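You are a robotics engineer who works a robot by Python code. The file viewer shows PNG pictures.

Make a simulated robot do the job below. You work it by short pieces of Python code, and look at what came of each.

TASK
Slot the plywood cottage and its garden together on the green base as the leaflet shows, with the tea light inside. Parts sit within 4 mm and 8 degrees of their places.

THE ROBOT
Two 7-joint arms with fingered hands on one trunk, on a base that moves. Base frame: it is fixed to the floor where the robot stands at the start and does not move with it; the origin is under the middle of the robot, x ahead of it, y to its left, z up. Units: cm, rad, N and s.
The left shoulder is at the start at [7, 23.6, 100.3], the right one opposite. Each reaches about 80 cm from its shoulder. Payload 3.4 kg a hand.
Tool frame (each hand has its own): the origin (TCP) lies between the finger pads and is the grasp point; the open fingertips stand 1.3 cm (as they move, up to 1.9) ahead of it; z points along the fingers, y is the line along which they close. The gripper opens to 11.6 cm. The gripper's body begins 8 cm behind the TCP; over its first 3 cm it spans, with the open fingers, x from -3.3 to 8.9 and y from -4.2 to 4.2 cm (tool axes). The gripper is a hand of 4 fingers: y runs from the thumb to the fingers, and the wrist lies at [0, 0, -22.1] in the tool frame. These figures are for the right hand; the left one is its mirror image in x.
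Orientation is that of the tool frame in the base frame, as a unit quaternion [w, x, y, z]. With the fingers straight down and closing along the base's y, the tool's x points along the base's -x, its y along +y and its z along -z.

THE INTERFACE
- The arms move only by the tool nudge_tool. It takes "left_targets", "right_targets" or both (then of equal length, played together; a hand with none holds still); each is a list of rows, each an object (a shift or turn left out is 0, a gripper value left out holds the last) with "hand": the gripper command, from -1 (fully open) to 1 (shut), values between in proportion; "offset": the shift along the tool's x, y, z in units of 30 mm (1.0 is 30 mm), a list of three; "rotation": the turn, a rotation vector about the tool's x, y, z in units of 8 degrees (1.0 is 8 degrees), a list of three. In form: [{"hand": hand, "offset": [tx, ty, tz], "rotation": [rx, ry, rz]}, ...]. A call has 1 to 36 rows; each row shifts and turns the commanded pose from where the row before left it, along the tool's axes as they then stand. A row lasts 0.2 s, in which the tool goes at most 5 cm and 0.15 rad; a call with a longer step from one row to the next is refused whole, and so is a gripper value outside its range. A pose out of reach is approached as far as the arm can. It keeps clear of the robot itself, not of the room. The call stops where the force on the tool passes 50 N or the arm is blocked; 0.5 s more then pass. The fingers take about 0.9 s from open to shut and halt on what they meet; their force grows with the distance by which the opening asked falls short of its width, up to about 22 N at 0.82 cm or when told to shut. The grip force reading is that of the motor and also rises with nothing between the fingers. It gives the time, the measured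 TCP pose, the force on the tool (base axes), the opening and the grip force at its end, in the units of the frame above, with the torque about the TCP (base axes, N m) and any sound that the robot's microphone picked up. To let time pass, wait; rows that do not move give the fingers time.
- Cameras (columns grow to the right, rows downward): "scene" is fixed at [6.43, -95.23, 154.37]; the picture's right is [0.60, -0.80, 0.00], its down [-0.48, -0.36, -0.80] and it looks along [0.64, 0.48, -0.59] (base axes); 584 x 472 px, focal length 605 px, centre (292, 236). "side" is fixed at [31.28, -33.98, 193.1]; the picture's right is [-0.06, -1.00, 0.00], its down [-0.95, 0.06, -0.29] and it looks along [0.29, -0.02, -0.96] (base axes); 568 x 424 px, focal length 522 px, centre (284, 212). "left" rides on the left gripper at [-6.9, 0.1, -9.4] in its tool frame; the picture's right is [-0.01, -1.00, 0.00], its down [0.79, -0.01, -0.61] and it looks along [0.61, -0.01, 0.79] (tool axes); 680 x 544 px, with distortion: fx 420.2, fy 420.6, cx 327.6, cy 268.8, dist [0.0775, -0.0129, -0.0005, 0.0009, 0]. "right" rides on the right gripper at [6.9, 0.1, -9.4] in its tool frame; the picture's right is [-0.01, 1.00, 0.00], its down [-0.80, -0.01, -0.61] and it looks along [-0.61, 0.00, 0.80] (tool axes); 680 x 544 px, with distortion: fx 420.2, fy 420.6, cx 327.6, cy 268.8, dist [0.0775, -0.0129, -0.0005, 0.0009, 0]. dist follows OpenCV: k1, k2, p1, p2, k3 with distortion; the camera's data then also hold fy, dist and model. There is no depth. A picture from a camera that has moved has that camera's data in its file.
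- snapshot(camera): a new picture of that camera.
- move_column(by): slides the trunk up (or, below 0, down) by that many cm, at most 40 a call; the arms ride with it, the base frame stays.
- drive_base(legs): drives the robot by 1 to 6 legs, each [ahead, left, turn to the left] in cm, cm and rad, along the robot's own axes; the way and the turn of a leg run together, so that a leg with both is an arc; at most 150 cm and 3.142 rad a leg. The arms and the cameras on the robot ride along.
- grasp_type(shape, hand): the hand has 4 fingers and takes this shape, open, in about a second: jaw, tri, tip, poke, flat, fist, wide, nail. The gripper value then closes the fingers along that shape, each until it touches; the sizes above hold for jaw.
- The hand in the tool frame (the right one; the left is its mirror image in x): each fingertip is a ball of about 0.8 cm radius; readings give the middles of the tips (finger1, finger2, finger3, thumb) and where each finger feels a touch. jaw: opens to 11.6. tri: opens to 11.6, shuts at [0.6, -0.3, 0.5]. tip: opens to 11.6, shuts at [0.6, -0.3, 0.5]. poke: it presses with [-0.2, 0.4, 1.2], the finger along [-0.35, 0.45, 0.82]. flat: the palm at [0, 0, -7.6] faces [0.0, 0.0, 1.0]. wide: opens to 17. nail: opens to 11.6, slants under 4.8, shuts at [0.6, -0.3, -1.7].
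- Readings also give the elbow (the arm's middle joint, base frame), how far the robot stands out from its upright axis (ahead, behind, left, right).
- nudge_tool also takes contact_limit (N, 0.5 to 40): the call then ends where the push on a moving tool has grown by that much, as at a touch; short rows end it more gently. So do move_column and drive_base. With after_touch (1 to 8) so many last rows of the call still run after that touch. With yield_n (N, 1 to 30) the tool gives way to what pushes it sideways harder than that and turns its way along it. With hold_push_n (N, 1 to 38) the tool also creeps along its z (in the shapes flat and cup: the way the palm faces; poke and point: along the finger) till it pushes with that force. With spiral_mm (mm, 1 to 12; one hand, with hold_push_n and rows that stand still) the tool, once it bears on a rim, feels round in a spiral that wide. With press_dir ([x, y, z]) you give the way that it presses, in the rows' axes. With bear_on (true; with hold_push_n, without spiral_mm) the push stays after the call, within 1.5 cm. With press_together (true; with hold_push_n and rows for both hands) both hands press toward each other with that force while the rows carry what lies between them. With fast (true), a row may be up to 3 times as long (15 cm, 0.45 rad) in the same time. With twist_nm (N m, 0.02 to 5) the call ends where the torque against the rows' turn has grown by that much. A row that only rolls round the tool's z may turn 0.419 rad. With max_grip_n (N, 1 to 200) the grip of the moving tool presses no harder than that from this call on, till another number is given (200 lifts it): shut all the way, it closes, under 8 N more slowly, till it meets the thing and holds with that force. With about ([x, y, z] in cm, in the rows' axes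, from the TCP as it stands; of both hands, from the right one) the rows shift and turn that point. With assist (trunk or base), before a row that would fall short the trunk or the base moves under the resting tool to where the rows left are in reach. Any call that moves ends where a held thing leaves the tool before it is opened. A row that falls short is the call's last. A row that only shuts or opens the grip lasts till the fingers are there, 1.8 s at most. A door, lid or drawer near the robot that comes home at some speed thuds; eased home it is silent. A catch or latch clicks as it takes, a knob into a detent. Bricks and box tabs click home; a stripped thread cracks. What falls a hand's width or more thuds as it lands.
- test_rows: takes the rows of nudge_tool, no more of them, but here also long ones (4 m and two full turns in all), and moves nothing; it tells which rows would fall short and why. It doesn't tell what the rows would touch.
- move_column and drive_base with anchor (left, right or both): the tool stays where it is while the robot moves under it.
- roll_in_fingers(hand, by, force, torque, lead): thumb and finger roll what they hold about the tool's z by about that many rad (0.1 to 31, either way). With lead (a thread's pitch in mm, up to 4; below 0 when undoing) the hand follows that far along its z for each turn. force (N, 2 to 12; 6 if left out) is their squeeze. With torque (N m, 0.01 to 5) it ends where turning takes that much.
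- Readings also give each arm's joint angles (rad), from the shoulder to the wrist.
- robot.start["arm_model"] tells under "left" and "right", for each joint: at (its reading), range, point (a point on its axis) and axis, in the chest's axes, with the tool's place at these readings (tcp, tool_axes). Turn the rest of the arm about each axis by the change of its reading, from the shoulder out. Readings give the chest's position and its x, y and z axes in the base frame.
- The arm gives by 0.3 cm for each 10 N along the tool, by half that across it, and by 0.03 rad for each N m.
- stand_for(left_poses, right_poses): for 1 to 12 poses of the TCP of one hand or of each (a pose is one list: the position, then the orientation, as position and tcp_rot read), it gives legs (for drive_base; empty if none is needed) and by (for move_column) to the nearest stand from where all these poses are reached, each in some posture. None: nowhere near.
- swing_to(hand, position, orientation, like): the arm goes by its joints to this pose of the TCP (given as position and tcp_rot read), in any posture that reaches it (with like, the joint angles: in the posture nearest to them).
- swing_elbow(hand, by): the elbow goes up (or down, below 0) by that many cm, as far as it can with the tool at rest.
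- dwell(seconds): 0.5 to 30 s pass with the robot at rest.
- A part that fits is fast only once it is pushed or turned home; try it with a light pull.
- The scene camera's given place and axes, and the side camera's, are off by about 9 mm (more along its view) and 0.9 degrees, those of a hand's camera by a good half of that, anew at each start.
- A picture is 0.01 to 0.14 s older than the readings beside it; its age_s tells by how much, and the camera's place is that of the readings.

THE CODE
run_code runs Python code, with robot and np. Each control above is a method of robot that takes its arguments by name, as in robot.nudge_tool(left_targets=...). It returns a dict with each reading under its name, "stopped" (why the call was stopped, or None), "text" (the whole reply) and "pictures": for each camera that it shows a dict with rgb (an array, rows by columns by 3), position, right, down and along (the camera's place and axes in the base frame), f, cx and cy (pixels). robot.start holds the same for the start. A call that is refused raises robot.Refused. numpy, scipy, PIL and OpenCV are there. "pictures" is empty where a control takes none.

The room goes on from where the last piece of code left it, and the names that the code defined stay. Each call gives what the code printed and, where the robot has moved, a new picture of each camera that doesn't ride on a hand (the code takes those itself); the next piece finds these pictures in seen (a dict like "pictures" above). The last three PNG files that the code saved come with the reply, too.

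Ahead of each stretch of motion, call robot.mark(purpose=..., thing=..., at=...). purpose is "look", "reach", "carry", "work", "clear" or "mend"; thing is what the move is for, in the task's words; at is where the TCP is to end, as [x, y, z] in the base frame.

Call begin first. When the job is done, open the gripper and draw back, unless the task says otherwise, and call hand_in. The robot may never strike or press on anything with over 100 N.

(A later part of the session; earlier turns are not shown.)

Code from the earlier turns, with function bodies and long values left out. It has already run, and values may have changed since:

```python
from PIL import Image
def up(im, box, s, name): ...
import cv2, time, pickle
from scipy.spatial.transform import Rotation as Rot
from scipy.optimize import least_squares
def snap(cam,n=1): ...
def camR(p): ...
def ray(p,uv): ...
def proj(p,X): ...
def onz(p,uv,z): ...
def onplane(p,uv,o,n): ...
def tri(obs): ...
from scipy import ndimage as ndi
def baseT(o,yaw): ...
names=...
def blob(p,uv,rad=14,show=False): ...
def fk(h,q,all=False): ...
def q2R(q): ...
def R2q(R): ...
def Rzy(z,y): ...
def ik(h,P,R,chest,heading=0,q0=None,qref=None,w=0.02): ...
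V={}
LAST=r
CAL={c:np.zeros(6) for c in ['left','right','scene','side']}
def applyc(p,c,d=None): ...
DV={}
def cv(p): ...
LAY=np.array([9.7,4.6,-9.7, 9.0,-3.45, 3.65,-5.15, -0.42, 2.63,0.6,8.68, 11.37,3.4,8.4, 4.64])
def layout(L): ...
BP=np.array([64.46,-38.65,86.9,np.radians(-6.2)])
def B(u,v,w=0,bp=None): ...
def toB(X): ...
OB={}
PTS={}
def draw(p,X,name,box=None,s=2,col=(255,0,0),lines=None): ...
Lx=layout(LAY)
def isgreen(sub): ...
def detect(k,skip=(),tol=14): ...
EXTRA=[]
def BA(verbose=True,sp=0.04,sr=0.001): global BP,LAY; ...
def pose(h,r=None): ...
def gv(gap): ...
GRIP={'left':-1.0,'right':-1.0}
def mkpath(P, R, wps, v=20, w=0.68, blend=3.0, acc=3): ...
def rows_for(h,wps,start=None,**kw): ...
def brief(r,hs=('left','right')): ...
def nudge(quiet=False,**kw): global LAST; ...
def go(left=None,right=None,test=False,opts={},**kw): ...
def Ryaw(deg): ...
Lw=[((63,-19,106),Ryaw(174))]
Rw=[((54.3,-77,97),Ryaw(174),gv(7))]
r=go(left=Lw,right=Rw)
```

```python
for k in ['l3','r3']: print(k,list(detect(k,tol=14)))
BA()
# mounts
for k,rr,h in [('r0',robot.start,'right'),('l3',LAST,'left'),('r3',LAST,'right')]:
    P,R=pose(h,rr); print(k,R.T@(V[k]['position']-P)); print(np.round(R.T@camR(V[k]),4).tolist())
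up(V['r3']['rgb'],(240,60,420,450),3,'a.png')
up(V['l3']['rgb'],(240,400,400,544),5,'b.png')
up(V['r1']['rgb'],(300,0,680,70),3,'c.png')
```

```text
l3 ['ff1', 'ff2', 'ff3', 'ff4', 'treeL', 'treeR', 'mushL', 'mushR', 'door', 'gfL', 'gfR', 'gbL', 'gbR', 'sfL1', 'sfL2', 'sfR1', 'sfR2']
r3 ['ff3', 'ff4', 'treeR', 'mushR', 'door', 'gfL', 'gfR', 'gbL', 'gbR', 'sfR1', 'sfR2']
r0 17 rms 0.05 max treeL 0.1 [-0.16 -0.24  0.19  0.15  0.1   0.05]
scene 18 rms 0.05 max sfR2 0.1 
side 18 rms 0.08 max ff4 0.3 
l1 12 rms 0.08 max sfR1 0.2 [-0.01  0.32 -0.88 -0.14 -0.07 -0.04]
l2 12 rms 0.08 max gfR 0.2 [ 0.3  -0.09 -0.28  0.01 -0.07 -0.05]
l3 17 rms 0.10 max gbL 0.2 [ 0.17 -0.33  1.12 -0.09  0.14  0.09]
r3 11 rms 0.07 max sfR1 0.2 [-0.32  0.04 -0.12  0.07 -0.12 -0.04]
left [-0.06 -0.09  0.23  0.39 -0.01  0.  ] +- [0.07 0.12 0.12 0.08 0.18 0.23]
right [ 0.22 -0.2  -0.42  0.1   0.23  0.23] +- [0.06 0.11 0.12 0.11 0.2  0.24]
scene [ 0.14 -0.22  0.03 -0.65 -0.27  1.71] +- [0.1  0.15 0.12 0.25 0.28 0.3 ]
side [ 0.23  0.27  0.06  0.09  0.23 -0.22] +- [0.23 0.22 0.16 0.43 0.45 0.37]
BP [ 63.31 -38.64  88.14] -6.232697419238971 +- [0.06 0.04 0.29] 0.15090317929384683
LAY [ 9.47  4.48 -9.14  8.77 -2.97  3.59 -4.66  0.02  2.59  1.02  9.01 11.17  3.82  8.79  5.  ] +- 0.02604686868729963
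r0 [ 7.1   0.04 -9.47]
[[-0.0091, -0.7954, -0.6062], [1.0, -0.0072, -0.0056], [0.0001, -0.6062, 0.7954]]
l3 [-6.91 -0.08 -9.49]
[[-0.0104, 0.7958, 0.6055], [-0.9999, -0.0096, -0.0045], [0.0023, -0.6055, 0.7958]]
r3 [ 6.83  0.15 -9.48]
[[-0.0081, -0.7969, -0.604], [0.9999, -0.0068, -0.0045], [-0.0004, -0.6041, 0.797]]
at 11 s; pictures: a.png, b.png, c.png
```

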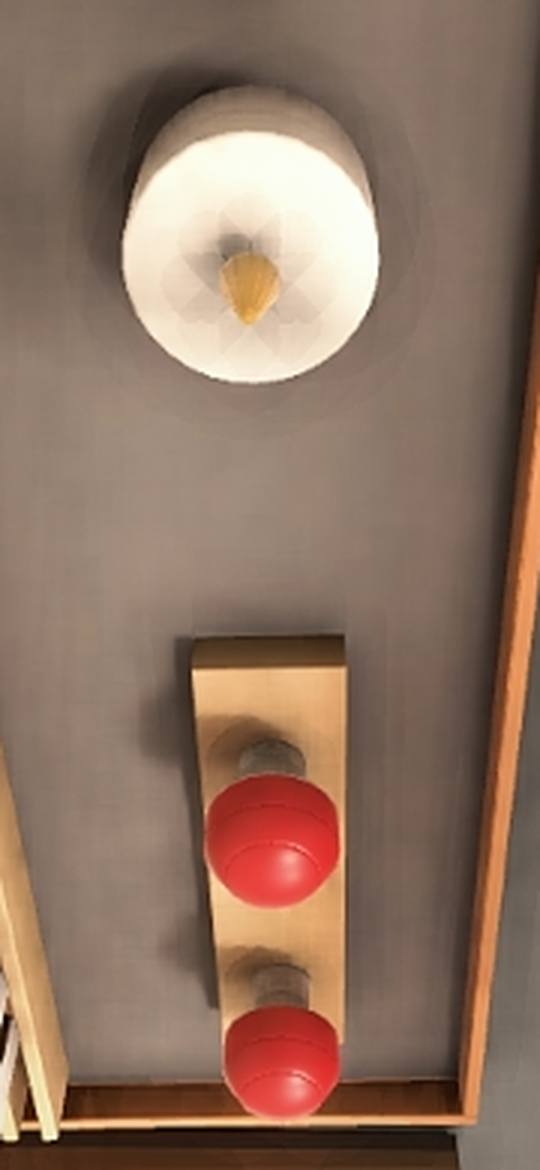

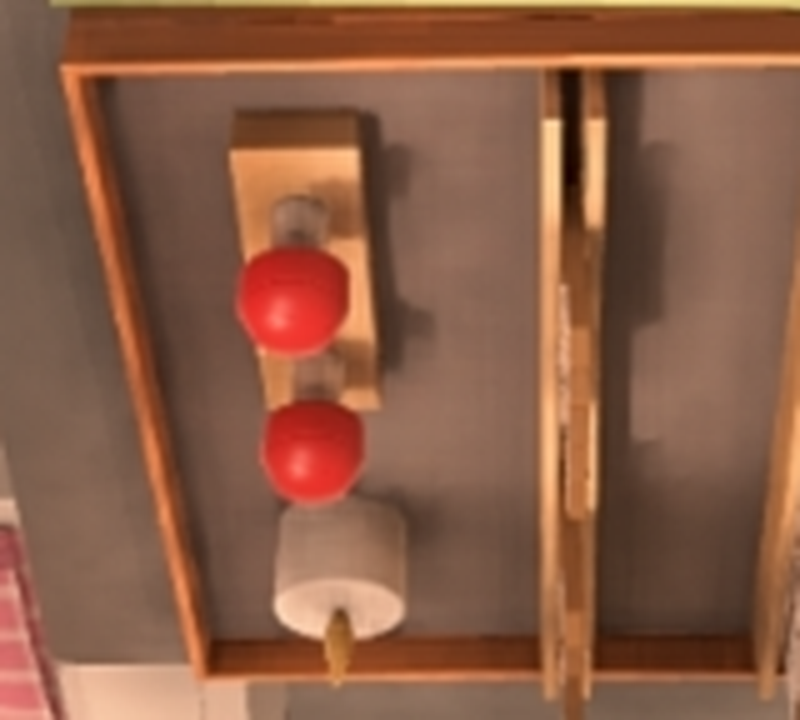

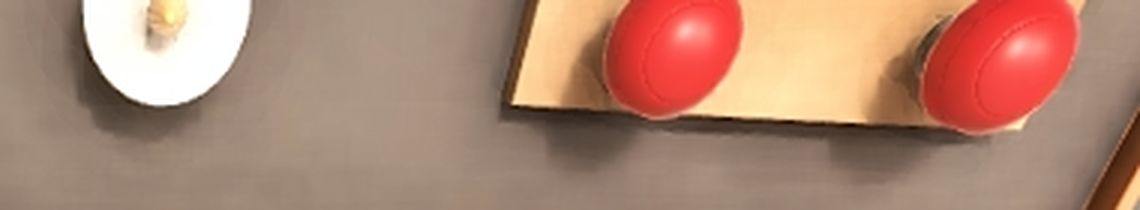

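```python
for k in ['l1','l2','r1','r2']: print(k,V[k]['position'],np.round(camR(V[k]).T,4).tolist())
for i in range(3):
    p=snap('right'); print(p['position'],p['right'].tolist())
def P_(box,s,pts): return (np.array(pts,float)+0.5)/s-0.5+np.array(box[:2])
def circ(c,r,n=48): 
    a=np.linspace(0,2*np.pi,n); return np.array(c)+np.c_[np.cos(a),np.sin(a),0*a]*r
def fitcirc(obsl,x0):
    def f(x):
        return np.concatenate([np.linalg.norm(onz(p,uv,x[2])[:,:2]-x[:2],axis=1)-x[3] for p,uv in obsl])
    s=least_squares(f,x0); return s.x,np.abs(s.fun).max()
top=fitcirc([(cv('r3'),P_((240,60),3,[(122,255),(379,255),(250,131),(250,383),(160,165),(341,165),(160,345),(341,346)])),(cv('l3'),P_((240,400),5,[(274,606),(406,606),(315,637),(365,636),(340,578)])),(cv('r1'),P_((300,0),3,[(84,10),(250,10),(160,106),(110,80),(222,78)]))],[54.3,-77,89.5,1.8])
print(top)
print('flame tip',tri([(cv('r3'),P_((240,60),3,(249,325))),(cv('l3'),P_((240,400),5,(337,688)))]))
print('m1',tri([(cv('r3'),P_((240,60),3,(282,1062))),(cv('l3'),P_((240,400),5,(293,300))),(cv('r1'),P_((300,0),3,(1000,58)))]))
print('m2',tri([(cv('r3'),P_((240,60),3,(273,841))),(cv('l3'),P_((240,400),5,(313,452))),(cv('r1'),P_((300,0),3,(673,50)))]))
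c=top[0]
a=draw(cv('r3'),None,None,(250,70,400,220),4,lines=[circ(c[:3],c[3]),circ(c[:3]-[0,0,2.6],c[3])])
b=draw(cv('l3'),None,None,(270,480,330,540),10,lines=[circ(c[:3],c[3]),circ(c[:3]-[0,0,2.6],c[3])])
Image.fromarray(np.hstack([a,b])).save('a.png')
```

```text
l1 [ 72.63 -42.44 122.09] [[0.014, -0.9999, -0.0005], [-0.7948, -0.0115, 0.6068], [-0.6067, -0.008, -0.7949]]
l2 [ 72.68 -42.43 122.02] [[0.013, -0.9999, -0.0012], [-0.7939, -0.011, 0.6078], [-0.6078, -0.007, -0.794]]
r1 [ 50.93 -78.58 122.43] [[0.0057, 1.0, 0.0024], [0.7957, -0.0059, 0.6056], [0.6056, -0.0016, -0.7957]]
r2 [ 50.96 -78.68 122.46] [[0.0055, 1.0, 0.0017], [0.7954, -0.0055, 0.6061], [0.6061, -0.0019, -0.7954]]
[ 53.37 -83.86 106.77] [-0.9939, 0.1098, 0.0006]
[ 53.37 -83.86 106.77] [-0.9939, 0.1098, 0.0006]
[ 53.37 -83.86 106.77] [-0.9939, 0.1098, 0.0006]
(array([ 54.35, -76.82,  89.12,   1.85]), np.float64(0.0716319623636783))
flame tip (array([ 54.35, -76.76,  91.08]), [array([-0.2, -0. ]), array([-0.1, -0. ])])
m1 (array([ 55.64, -59.03,  89.99]), [array([-0. , -1.1]), array([0.2, 0.3]), array([ 1.3, -0.2])])
m2 (array([ 55.18, -65.97,  90.04]), [array([-0.9, -0.2]), array([0.4, 0.1]), array([ 0.8, -1.8])])
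at 11 s; pictures: a.png
```

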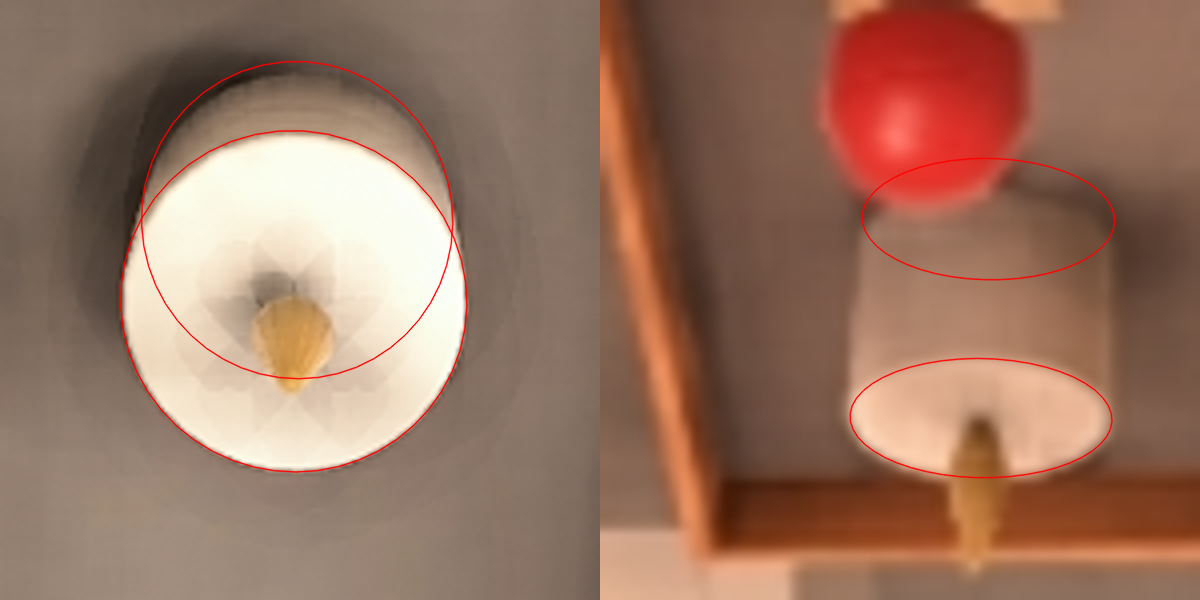

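```python
print(onz(cv('r3'),[(436,20),(430,100),(424,160)],88.0))
print('corner',tri([(cv('r3'),P_((240,60),3,(477,1127))),(cv('l3'),P_((240,400),5,(63,66)))]))
c=B(0,5.0,0)
ims=[]
for k in ['l3','l2','r0']:
    q=proj(cv(k),c)[0]; box=(int(q[0]-35),int(q[1]-15 if k=='l2' else q[1]-35),int(q[0]+35),int(q[1]+55 if k=='l2' else q[1]+35))
    p=cv(k); p['rgb']=(255*(p['rgb']/255.)**0.6).astype(np.uint8)
    ims.append(draw(p,None,None,box,7,lines=[circ(c,1.95),(circ(c-[0,0,1.2],1.95),(0,0,255))]))
Image.fromarray(np.hstack(ims)).save('a.png')
MP={'right':np.array([6.93,0.08,-9.42]),'left':np.array([-6.93,0.08,-9.42])}
def orth(M): U,_,Vt=np.linalg.svd(M); return U@Vt
MR={'right':orth(np.array([[-0.009,-0.7955,-0.606],[1,-0.007,-0.0055],[0,-0.606,0.7955]])),'left':orth(np.array([[-0.009,0.7955,0.606],[-1,-0.007,-0.0055],[0,-0.606,0.7955]]))}
LOG=[]
def hp(p):
    h=p['cam']; R=orth(camR(p))@MR[h].T; return np.array(p['position'])-R@MP[h],R
def pose(h,r=None):
    if r is not None: return np.array(r[h+'_position'],float),q2R(r[h+'_tcp_rot'])
    p=snap(h); P,R=hp(p); P2,R2=pose(h,LAST); LOG.append((h,R.T@(P2-P),Rot.from_matrix(R.T@R2).as_rotvec())); return P,R
for h in('left','right'): print(pose(h))
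```

```text
[[ 49.62 -80.77  88.  ]
 [ 49.69 -77.93  88.  ]
 [ 49.84 -75.3   88.  ]]
corner (array([ 51.2 , -52.57,  87.88]), [array([-0.7, -0.2]), array([-0.5,  0.1])])
(array([ 62.86, -18.97, 106.23]), array([[-0.11, -0.99, -0.  ],
       [-0.99,  0.11, -0.  ],
       [ 0.  ,  0.  , -1.  ]]))
(array([ 54.14, -76.97,  97.35]), array([[-0.1 , -0.99, -0.  ],
       [-0.99,  0.1 ,  0.  ],
       [-0.  ,  0.  , -1.  ]]))
at 11 s; pictures: a.png
```

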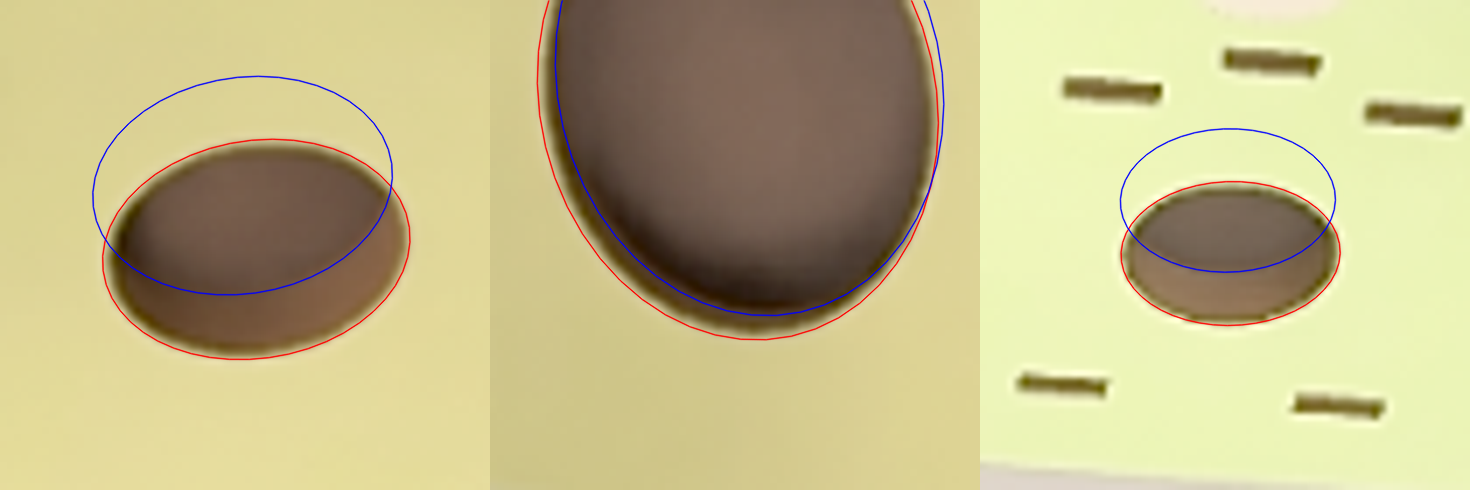

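```python
def sph(p,c,r,n=48):
    d=np.array(c)-p['position']; L=np.linalg.norm(d); d/=L; a=np.cross(d,[0.3,0.5,0.8]); a/=np.linalg.norm(a); b=np.cross(d,a); t=np.linspace(0,2*np.pi,n)
    rr=r*np.sqrt(1-(r/L)**2); return np.array(c)-d*r*r/L+rr*(np.outer(np.cos(t),a)+np.outer(np.sin(t),b))
ims=[]
for k,tips in [('r0',robot.start['right_fingertips']),('r3',LAST['right_fingertips']),('l3',LAST['left_fingertips'])]:
    P,R=hp(V[k]); p=applyc(V[k],CAL[V[k]['cam']])
    ims.append(draw(p,None,None,(0,140,680,360),2,lines=[sph(p,P+R@np.array(t),0.8) for t in tips]))
Image.fromarray(np.vstack(ims)).save('a.png')
```

```text
at 11 s; pictures: a.png
```

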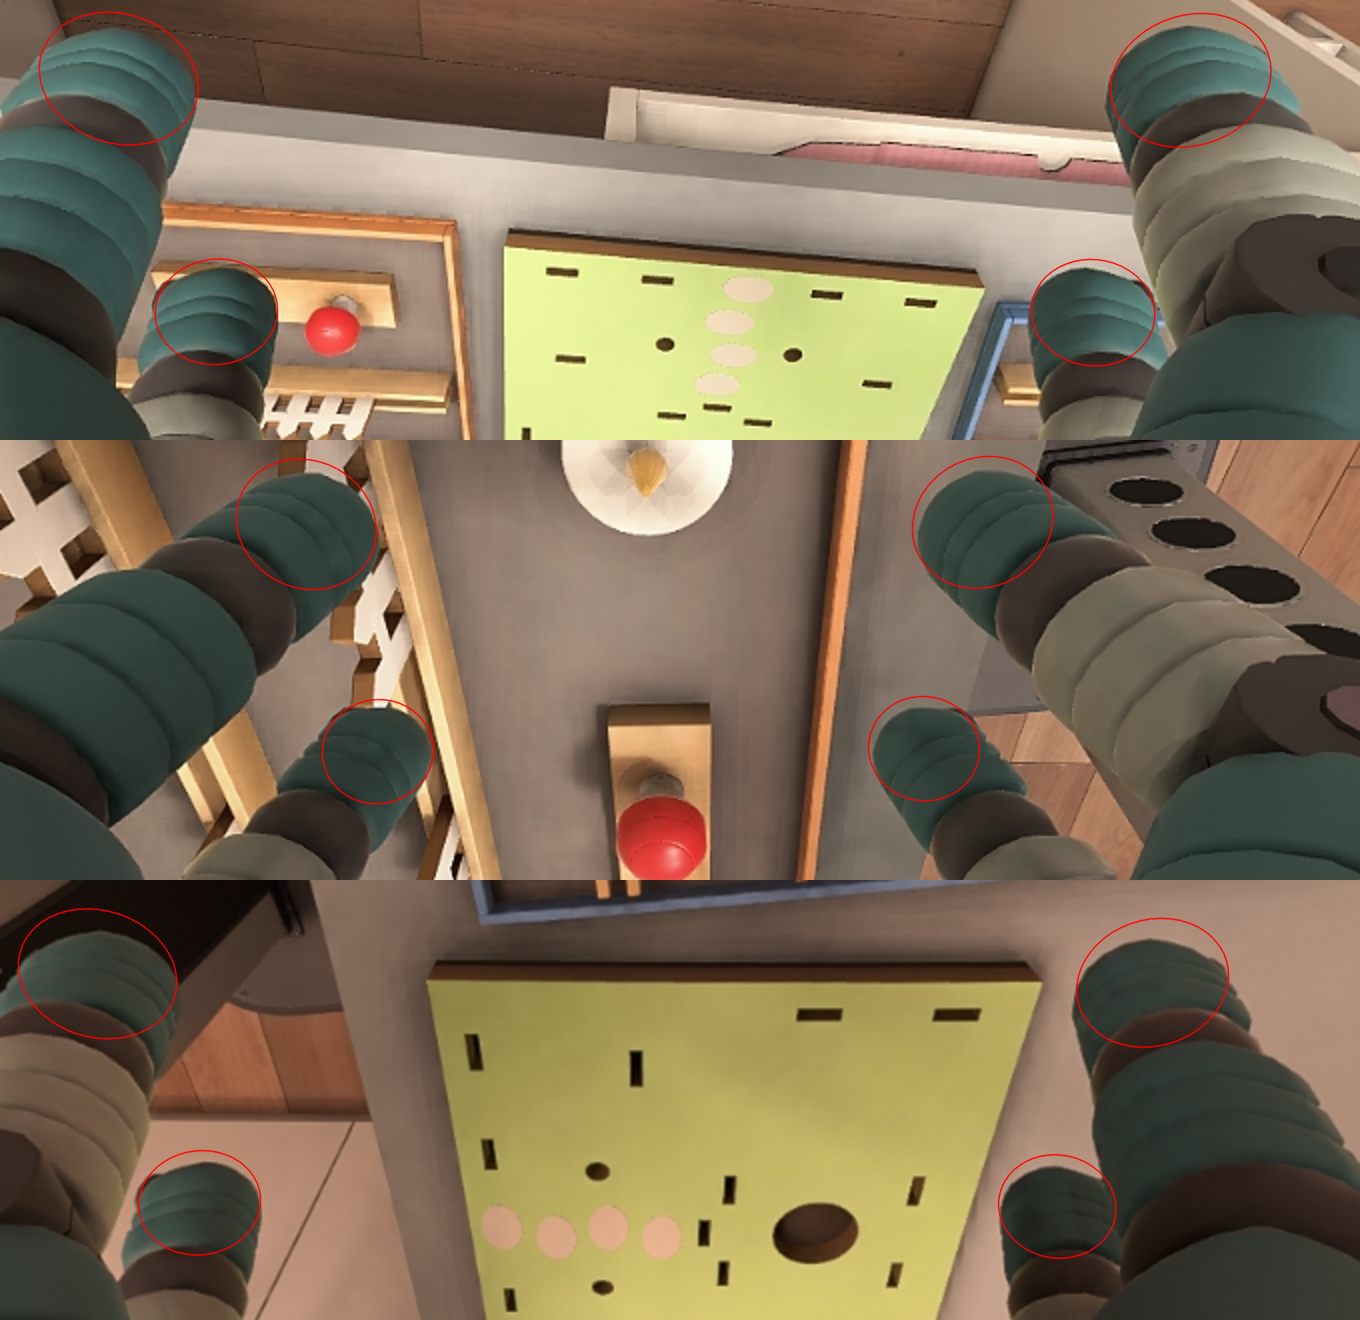

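```python
robot.mark(purpose="reach",thing="tea light",at=[54.35,-76.8,89.05])
r=go(right=[((54.35,-76.79,89.05),Ryaw(174),gv(4.3))],v=10)
V['r4']=snap('right',3)
P,R=hp(V['r4']); p=cv('r4')
draw(p,None,'a.png',(100,100,560,400),3,lines=[circ([54.35,-76.8,89.12],1.83)]+[(sph(p,P+R@np.array(t),0.8),(0,0,255)) for t in r['right_fingertips']])
print(r['right_fingertips'])
```

```text
t=12.8 stopped=None
 right P=[54.42, -76.72, 89.89] q=[-0.003, -0.669, 0.743, 0.012] F=[-3.3, -3.8, 32.8] Tq=[0.74, 0.94, 0.14] gap=4.37 gf=0.1 J=[ 0.54  1.89 -0.99  2.27 -1.6   1.09  0.58]
  right_touch: [None, [-2.17, 3.08, 1.09], None, None]
  right joints allow a turn about the tool's z of: [2.269, -3.491]
  err right [-0.11  0.15  0.86] [0.72 1.2  0.14]
[[1.91, 2.95, 0.46], [-1.89, 2.85, 0.22], [-1.94, -2.99, 0.46], [1.97, -2.9, 0.55]]
at 13 s; pictures: scene, side, a.png
```

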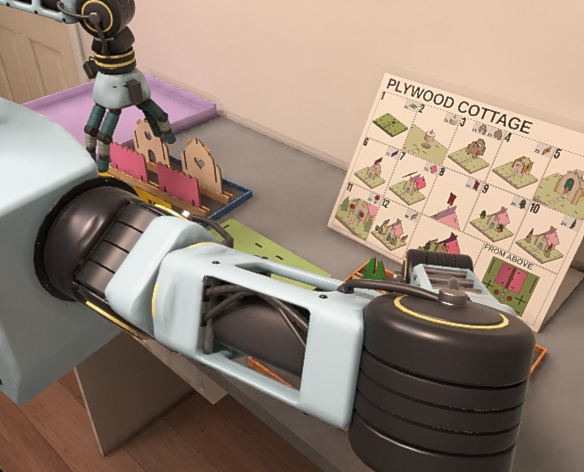

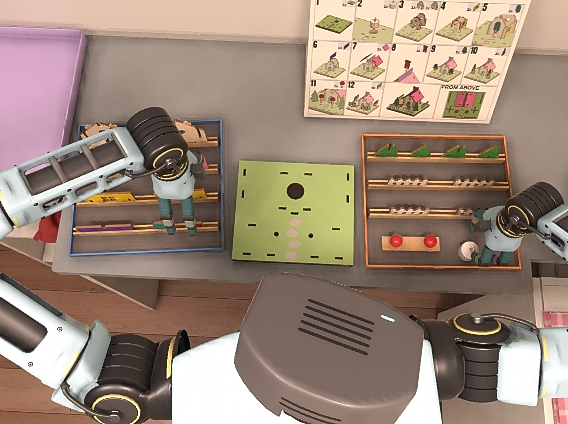

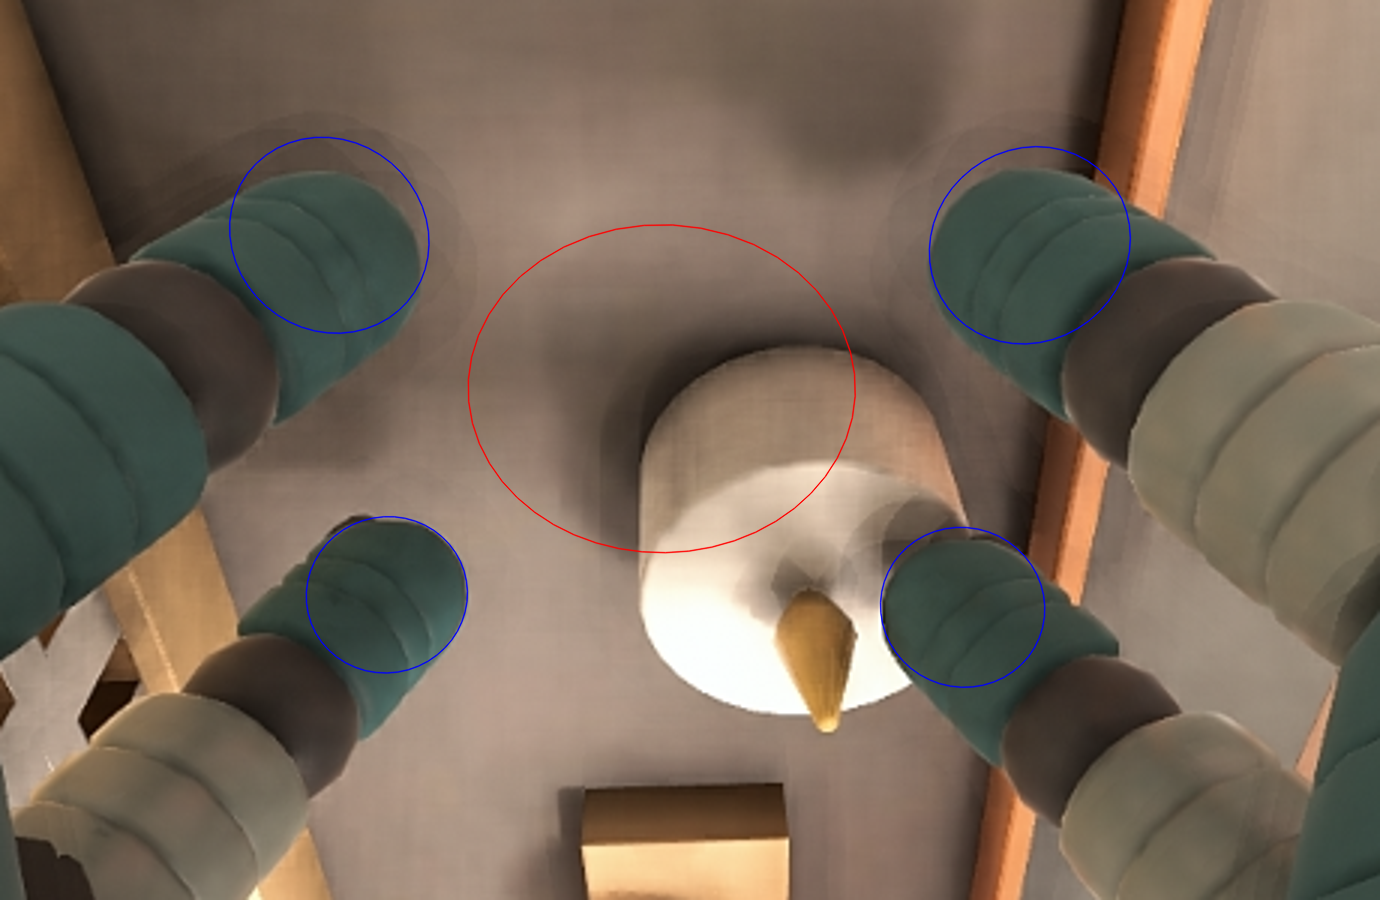

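```python
print(r['text'])
print(onz(cv('r4'),P_((100,100),3,[(642,600),(800,462),(800,713),(812,590)]),89.1))
P,R=hp(V['r4']); print(P,P+R@np.array([-2.17,3.08,1.09]))
g=GRIP['right']; GRIP['right']=gv(7)
rows,_=rows_for('right',[((54.35,-76.79,89.05),Ryaw(174),gv(4.3))],start=hp(V['r3']),v=10); GRIP['right']=g
for x in rows: print(np.round(x['offset'],3),np.round(x['rotation'],3),x.get('hand'))
s=snap('side',4); up(s['rgb'],(420,180,568,290),8,'a.png')
```

```text
clock: 12.8
left_position: [62.71, -18.78, 106.11]
left_tcp_rot: [-0.003, -0.668, 0.744, -0.002]
left_force: [-0.3, 0.5, 0.0]
left_wrist_torque: [0.01, 0.0, 0.01]
left_finger_gap: 11.58
left_gripper_force: 0.0
left_shape: jaw
left_fingertips: [[-1.89, 6.68, 0.58], [1.9, 6.64, 0.51], [1.94, -6.58, 0.52], [-1.86, -6.63, 0.52]]
left_joint angles: [2.416, 0.855, -2.217, 2.154, -1.101, 1.339, 0.955]
left_elbow: [46.01, 6.38, 133.92]
right_position: [54.42, -76.72, 89.89]
right_tcp_rot: [-0.003, -0.669, 0.743, 0.012]
right_force: [-3.3, -3.8, 32.8]
right_wrist_torque: [0.74, 0.94, 0.14]
right_finger_gap: 4.37
right_gripper_force: 0.1
right_shape: jaw
right_fingertips: [[1.91, 2.95, 0.46], [-1.89, 2.85, 0.22], [-1.94, -2.99, 0.46], [1.97, -2.9, 0.55]]
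right_touch: [-, [-2.17, 3.08, 1.09], -, -]
right_joint angles: [0.539, 1.89, -0.99, 2.272, -1.604, 1.086, 0.585]
right_elbow: [30.17, -86.77, 126.81]
right joints allow a turn about the tool's z of: [2.269, -3.491]
trunk travel left (down, up): [-71.0, 23.0]
robot x, y, heading: [24.89, -37.02, 0.007]
stands out: [45.7, 26.3, 50.2, 56.9]
chest position: [24.76, -36.63, 120.32]
chest axes: [[1.0, 0.003, 0.0009], [-0.003, 1.0, -0.0017], [-0.0009, 0.0017, 1.0]]
[[ 54.86 -74.33  89.1 ]
 [ 53.08 -75.95  89.1 ]
 [ 53.26 -72.37  89.1 ]
 [ 53.04 -74.25  89.1 ]]
[ 54.24 -76.64  89.91] [ 51.38 -74.15  88.91]
[-0.   -0.    0.18] [0. 0. 0.] 0.2586206896551724
[-0.01 -0.01  0.37] [0. 0. 0.] 0.2586206896551724
[-0.01 -0.01  0.55] [0.   0.   0.01] 0.2586206896551724
[-0.01 -0.01  0.55] [0.   0.   0.01] 0.2586206896551724
[-0.01 -0.01  0.55] [0.   0.   0.01] 0.2586206896551724
[-0.01 -0.01  0.37] [0. 0. 0.] 0.2586206896551724
[-0.   -0.    0.18] [0. 0. 0.] 0.2586206896551724
at 13 s; pictures: a.png
```

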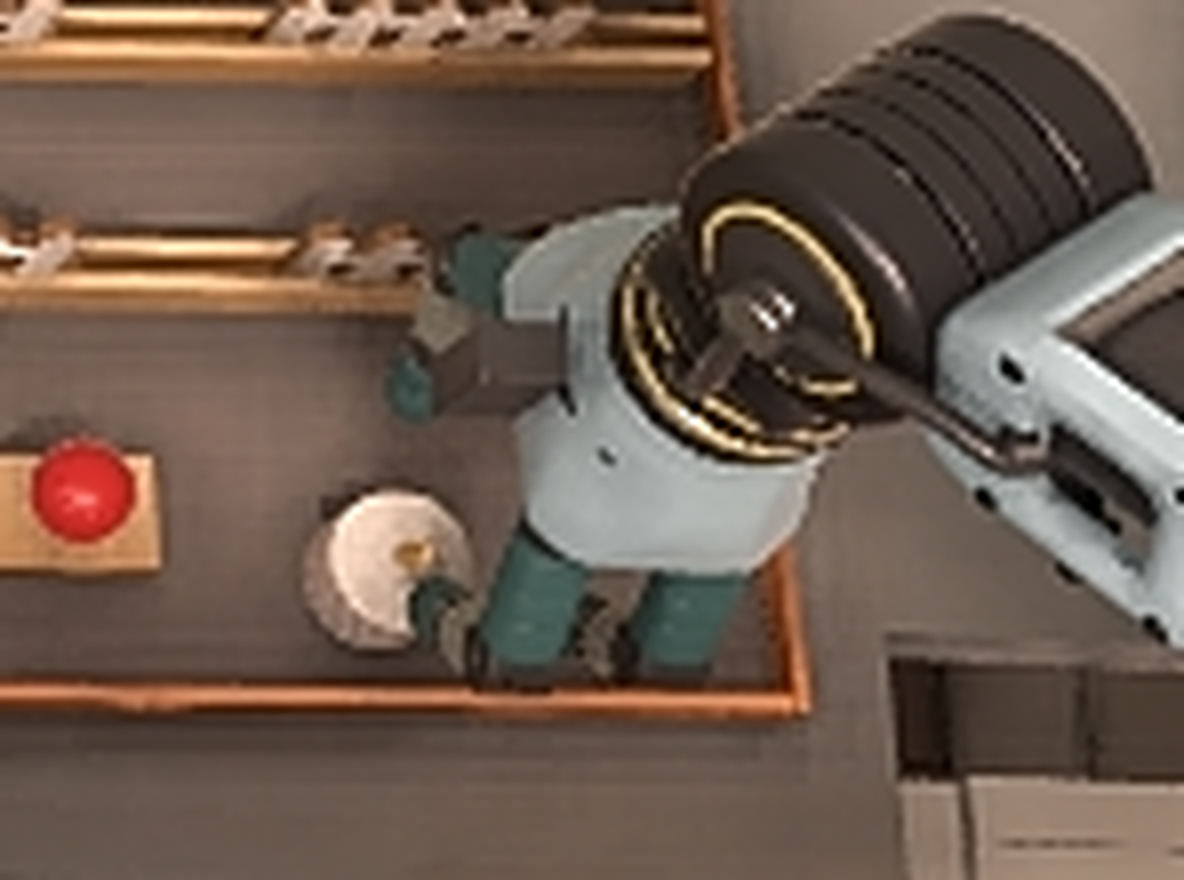

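```python
print(onz(cv('r4'),P_((100,100),3,[(1160,20),(1203,20),(1055,620),(1083,620)]),87.88))
robot.mark(purpose="mend",thing="tea light",at=[53.1,-74.2,92.5])
st=(np.array([54.35,-76.79,89.05]),Ryaw(174))
r=go(right=[((54.35,-76.79,92.3),Ryaw(174)),((53.1,-74.25,92.5),Ryaw(174))],v=8,blend=0.8,start=st)
V['r5']=snap('right',3)
P,R=hp(V['r5']); p=cv('r5')
draw(p,None,'a.png',(100,50,560,350),3,lines=[circ([53.1,-74.2,89.12],1.83)])
```

```text
[[ 49.7  -79.39  87.88]
 [ 49.33 -79.34  87.88]
 [ 50.06 -72.33  87.88]
 [ 49.72 -72.29  87.88]]
t=15.0 stopped=None
 right P=[53.31, -74.36, 92.4] q=[0.0, -0.668, 0.744, -0.001] F=[0.0, 0.0, 0.3] Tq=[-0.01, -0.01, -0.01] gap=4.24 gf=0.1 J=[ 0.57  1.97 -0.95  2.42 -1.6   1.1   0.68]
  right joints allow a turn about the tool's z of: [2.269, -3.665]
  err right [ 0.08 -0.06 -0.06] [-0.08 -0.12 -0.16]
at 15 s; pictures: scene, side, a.png
```

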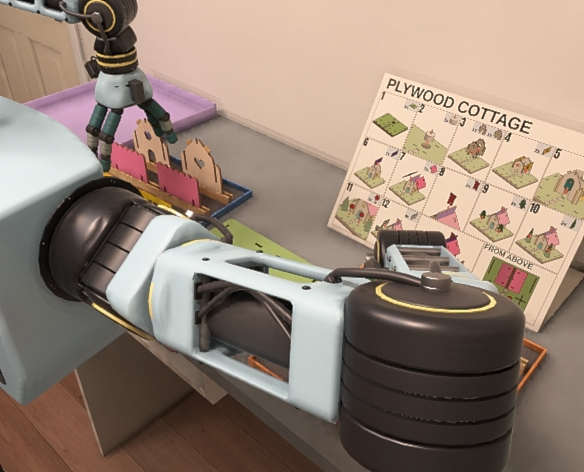

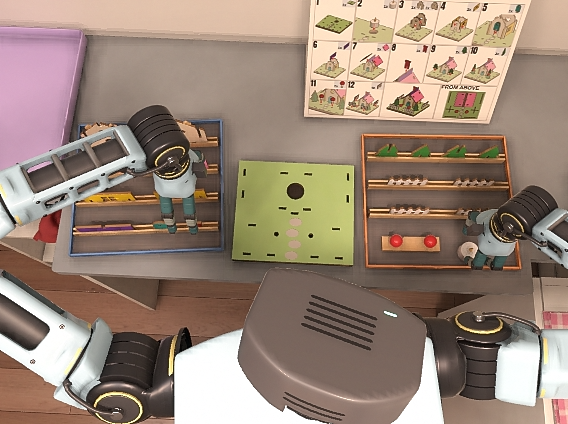

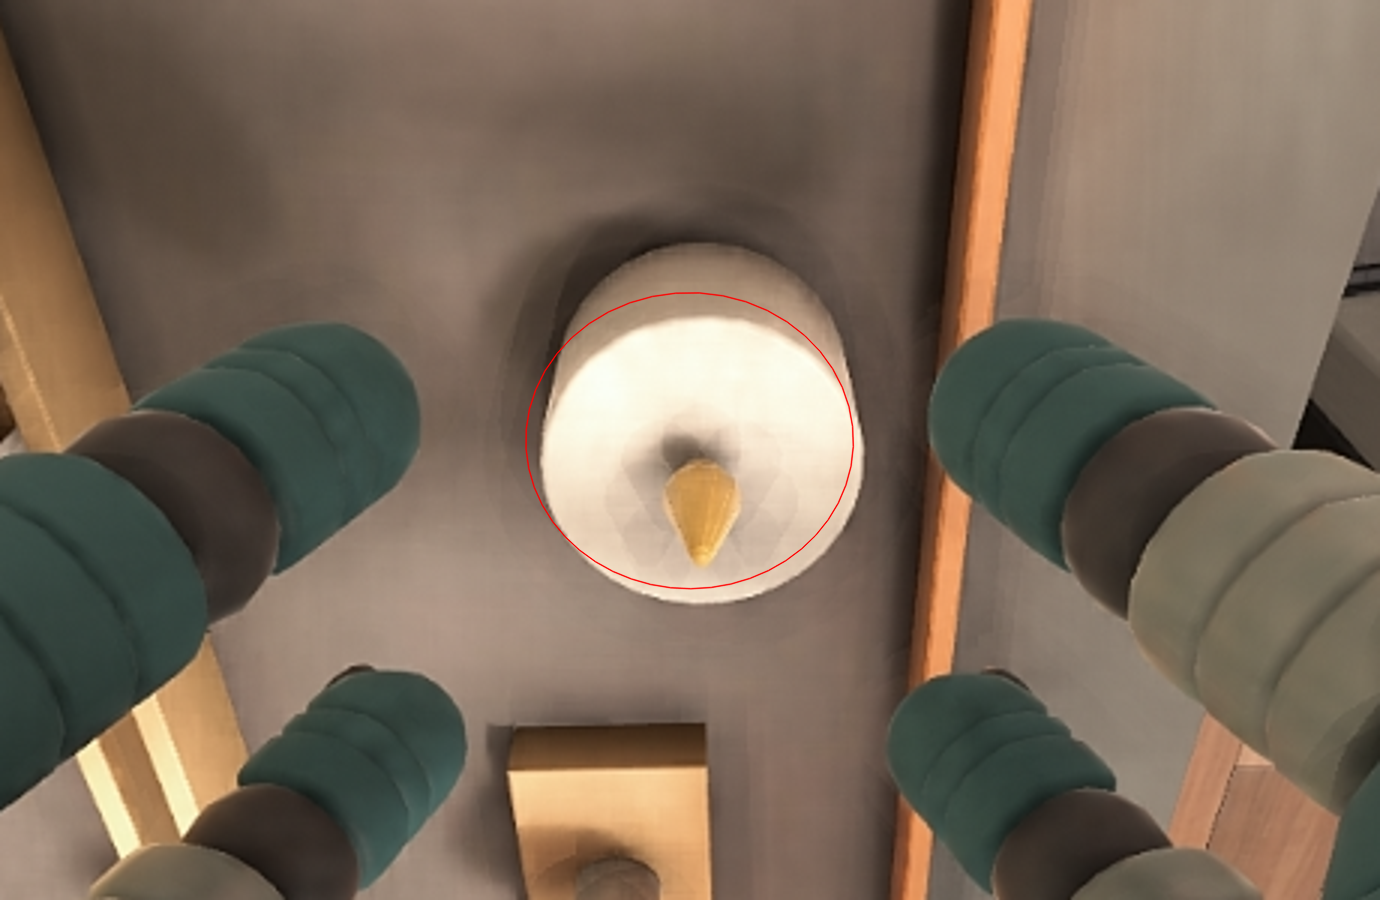

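```python
def fitc_z(p,uv,z):
    X=onz(p,uv,z)[:,:2]; s=least_squares(lambda x:np.linalg.norm(X-x[:2],axis=1)-x[2],np.r_[X.mean(0),1.8]); return s.x
c=fitc_z(cv('r5'),P_((100,50),3,[(541,462),(864,462),(700,316),(702,603),(590,562),(815,562)]),89.12); print(c)
robot.mark(purpose="reach",thing="tea light",at=[c[0],c[1],89.05])
r=go(right=[((c[0],c[1],91.2),Ryaw(174),gv(3.3)),((c[0],c[1],89.05),Ryaw(174))],v=5,blend=0.5,acc=2,opts=dict(contact_limit=4))
V['r6']=snap('right',3); p=cv('r6')
draw(p,None,'a.png',(100,100,560,400),3,lines=[circ([c[0],c[1],89.12],1.83)])
```

```text
[ 52.97 -73.95   1.82]
t=16.9 stopped=None
 right P=[52.95, -73.83, 88.82] q=[0.0, -0.668, 0.744, -0.001] F=[0.0, -0.2, 0.5] Tq=[-0.04, -0.01, -0.02] gap=3.3 gf=0.1 J=[ 0.5   1.9  -1.    2.4  -1.73  1.04  0.75]
  right joints allow a turn about the tool's z of: [2.269, -3.665]
  err right [-0.07 -0.15 -0.16] [-0.17 -0.09 -0.19]
at 17 s; pictures: scene, side, a.png
```

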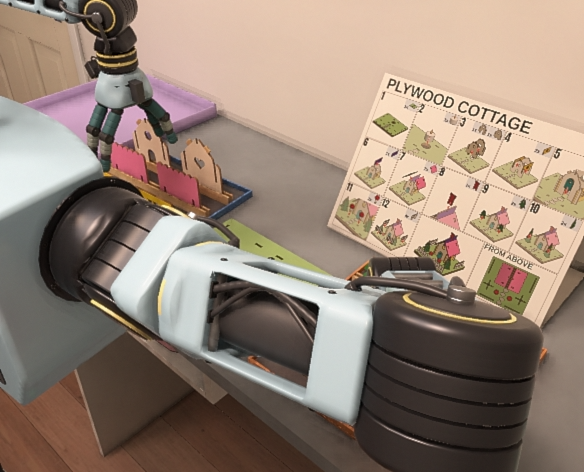

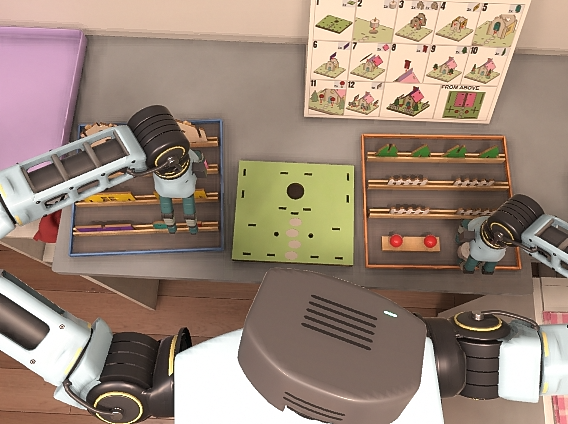

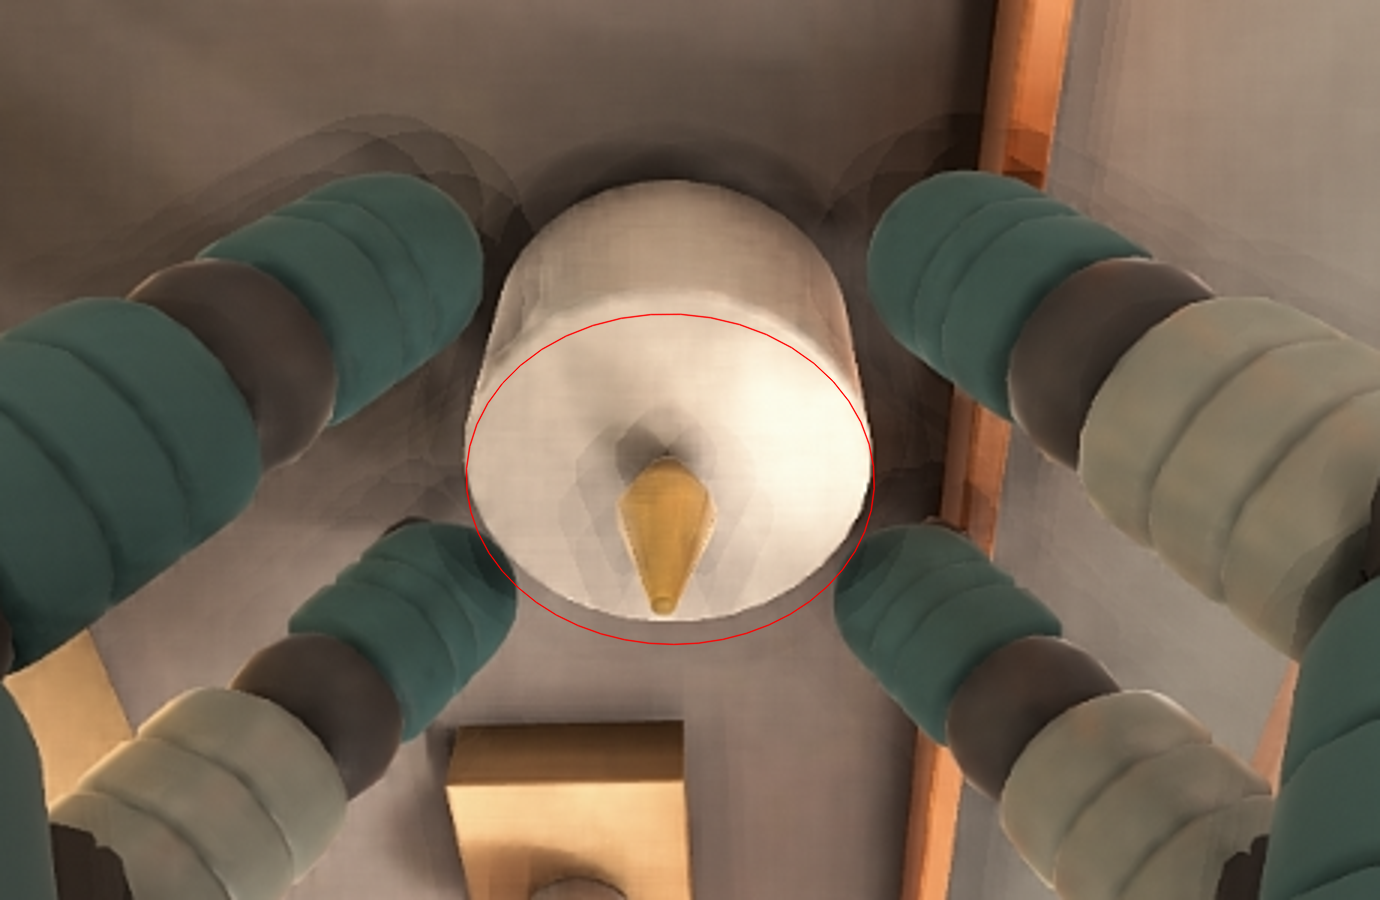

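```python
def subpix(p,uv,w=4):
    g=cv2.cvtColor(p['rgb'],cv2.COLOR_RGB2GRAY).astype(np.float32)
    return cv2.cornerSubPix(g,np.float32(uv).reshape(-1,1,2).copy(),(w,w),(-1,-1),(3,40,0.001)).reshape(-1,2)
cs={'r3':P_((240,60),3,[(192,669),(345,667)]),'r4':P_((100,100),3,[(583,847),(785,841)]),'r5':P_((100,50),3,[(508,771),(707,766)]),'r6':P_((100,100),3,[(447,787),(685,781)])}
for k,q in cs.items():
    q2=subpix(V[k],q,3); print(k,np.round(q2-q,1).tolist(),onz(cv(k),q2,87.95).tolist())
for j in(0,1): print(tri([(cv(k),subpix(V[k],q,3)[j]) for k,q in cs.items()]))
for l in LOG: print(l[0],l[1],l[2]*1000)
```

```text
r3 [[-0.2, 0.3], [0.1, -0.2]] [[56.43406458483113, -68.57267590384251, 87.95], [53.495997514738086, -68.36341292348337, 87.95]]
r4 [[-0.6, -0.3], [1.1, -1.1]] [[56.44166981437962, -68.81117895921416, 87.95], [53.52664629412098, -68.62714839481015, 87.95]]
r5 [[-0.2, 0.1], [-0.4, 0.2]] [[56.42510272199255, -68.65039866538311, 87.95], [53.49471056320906, -68.43421670091509, 87.95]]
r6 [[-0.4, -0.3], [-0.9, -0.2]] [[56.35333316097655, -68.99952145158642, 87.95], [53.46139278246248, -68.79043290538246, 87.95]]
(array([ 56.57, -68.21,  87.41]), [array([-0.9, -0.8]), array([-0.1, -1.3]), array([ 0.2, -0.5]), array([1.3, 3.2])])
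(array([ 53.54, -67.87,  87.29]), [array([-0.6, -0.5]), array([-0.4, -1.4]), array([ 0.3, -0.4]), array([1. , 2.8])])
left [-0.01  0.15  0.07] [2.32 0.59 1.45]
right [ 0.07 -0.09  0.04] [ 0.57 -2.44  0.84]
right [ 0.07 -0.09  0.04] [ 0.57 -2.44  0.84]
right [ 0.07 -0.19  0.02] [ 0.23 -1.25  2.4 ]
right [ 0.03 -0.13  0.04] [-0.82  0.2  -0.03]
right [ 0.03 -0.13  0.04] [-0.82  0.2  -0.03]
right [-0.28 -0.02  0.07] [-0.45 -1.4  -0.53]
at 17 s; pictures: none, as the robot has not moved
```

```python
def meas(h):
    p=snap(h); P,R=hp(p); P2,R2=pose(h,LAST); LOG.append((h,R.T@(P2-P),Rot.from_matrix(R.T@R2).as_rotvec()))
    return (P+P2)/2,orth(R*0.6+R2*0.4)
CMD={h:meas(h) for h in('left','right')}; NC={'left':1,'right':1}
def pose(h,r=None):
    if r is not None: return np.array(r[h+'_position'],float),q2R(r[h+'_tcp_rot'])
    return CMD[h]
def nudge(quiet=False,free=True,**kw):
    global LAST
    r=robot.nudge_tool(**kw); LAST=r
    for h in('left','right'):
        rows=kw.get(h+'_targets')
        if not rows: continue
        P,R=CMD[h]
        for row in rows:
            if 'hand' in row: GRIP[h]=row['hand']
            P=P+R@np.array(row.get('offset',[0,0,0]))*3; R=R@Rot.from_rotvec(np.radians(8)*np.array(row.get('rotation',[0,0,0]),float)).as_matrix()
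        Pm,Rm=meas(h); ERR[h]=(Pm-P,np.degrees(Rot.from_matrix(Rm@R.T).as_rotvec()))
        if r['stopped'] or 'hold_push_n' in kw or 'yield_n' in kw: CMD[h]=(Pm,Rm); NC[h]=1
        elif free and np.linalg.norm(r[h+'_force'])<2.5:
            g=max(1/(NC[h]+1),0.25); NC[h]+=1; CMD[h]=(P+g*(Pm-P),orth(R+g*(Rm-R)))
        else: CMD[h]=(P,R)
    if not quiet:
        hs=[h for h in('left','right') if kw.get(h+'_targets')]; brief(r,hs)
        for h in hs: print('  meas-cmd',h,*ERR[h])
    return r
ERR={}
def brief(r,hs=('left','right')):
    s='t=%.1f stopped=%s'%(r['clock'],r['stopped'])
    for h in hs:
        s+='\n %s P=%s F=%s Tq=%s gap=%s gf=%s J=%s'%(h,r[h+'_position'],r[h+'_force'],r[h+'_wrist_torque'],r[h+'_finger_gap'],r[h+'_gripper_force'],np.round(r[h+'_joint angles'],2))
    known=('position','tcp_rot','force','wrist_torque','finger_gap','gripper_force','shape','fingertips','joint angles','elbow')
    for k,v in r.items():
        if k in('text','pictures','clock','stopped','trunk travel left (down, up)','robot x, y, heading','stands out','chest position','chest axes') or 'joints allow' in k: continue
        if any(k==h+'_'+x for h in('left','right') for x in known): continue
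        s+='\n  %s: %s'%(k,v)
    print(s)
def go(left=None,right=None,test=False,opts={},free=True,**kw):
    rs={}
    for h,w in(('left',left),('right',right)):
        if w: rs[h+'_targets']=rows_for(h,w,**kw)[0]
    n=max(len(x) for x in rs.values())
    for k in rs: rs[k]=rs[k]+[{'offset':[0,0,0]} for _ in range(n-len(rs[k]))]
    if test:
        st=int(np.ceil(n/36))
        if st>1: print('long path',n,'- only first 36 rows tested')
        print(n,robot.test_rows(**{k:x[:36] for k,x in rs.items()})['text']); return
    for i in range(0,n,36):
        r=nudge(quiet=i+36<n,free=free,**{k:x[i:i+36] for k,x in rs.items()},**opts)
        if r['stopped']: print('STOPPED',r['stopped']); break
    return r
def grip(h,val,force=None,off=None):
    kw={} if force is None else dict(max_grip_n=force)
    rows=[{'hand':val}] if off is None else [{'offset':list(off)},{'hand':val}]
    r=nudge(**{h+'_targets':rows},**kw); print('  tips',r[h+'_fingertips']); return r
r=grip('right',1.0,7,off=[0,0,-0.07])
V['r7']=snap('right',2); draw(cv('r7'),None,'a.png',(100,100,560,400),2)
```

```text
t=18.4 stopped=None
 right P=[53.0, -73.87, 88.98] F=[-0.2, -0.1, -0.2] Tq=[0.0, 0.01, 0.03] gap=1.66 gf=4.5 J=[ 0.51  1.9  -1.    2.4  -1.73  1.04  0.75]
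  right_touch: [[1.52, 1.13, 0.39], [-1.4, 1.2, 0.2], [-1.39, -1.11, 0.38], [1.53, -0.95, 0.33]]
  meas-cmd right [ 0.05  0.11 -0.12] [0.05 0.   0.02]
  tips [[1.87, 1.17, 0.3], [-1.92, 1.45, 0.28], [-1.9, -1.36, 0.38], [1.93, -1.2, 0.35]]
at 18 s; pictures: scene, side, a.png
```

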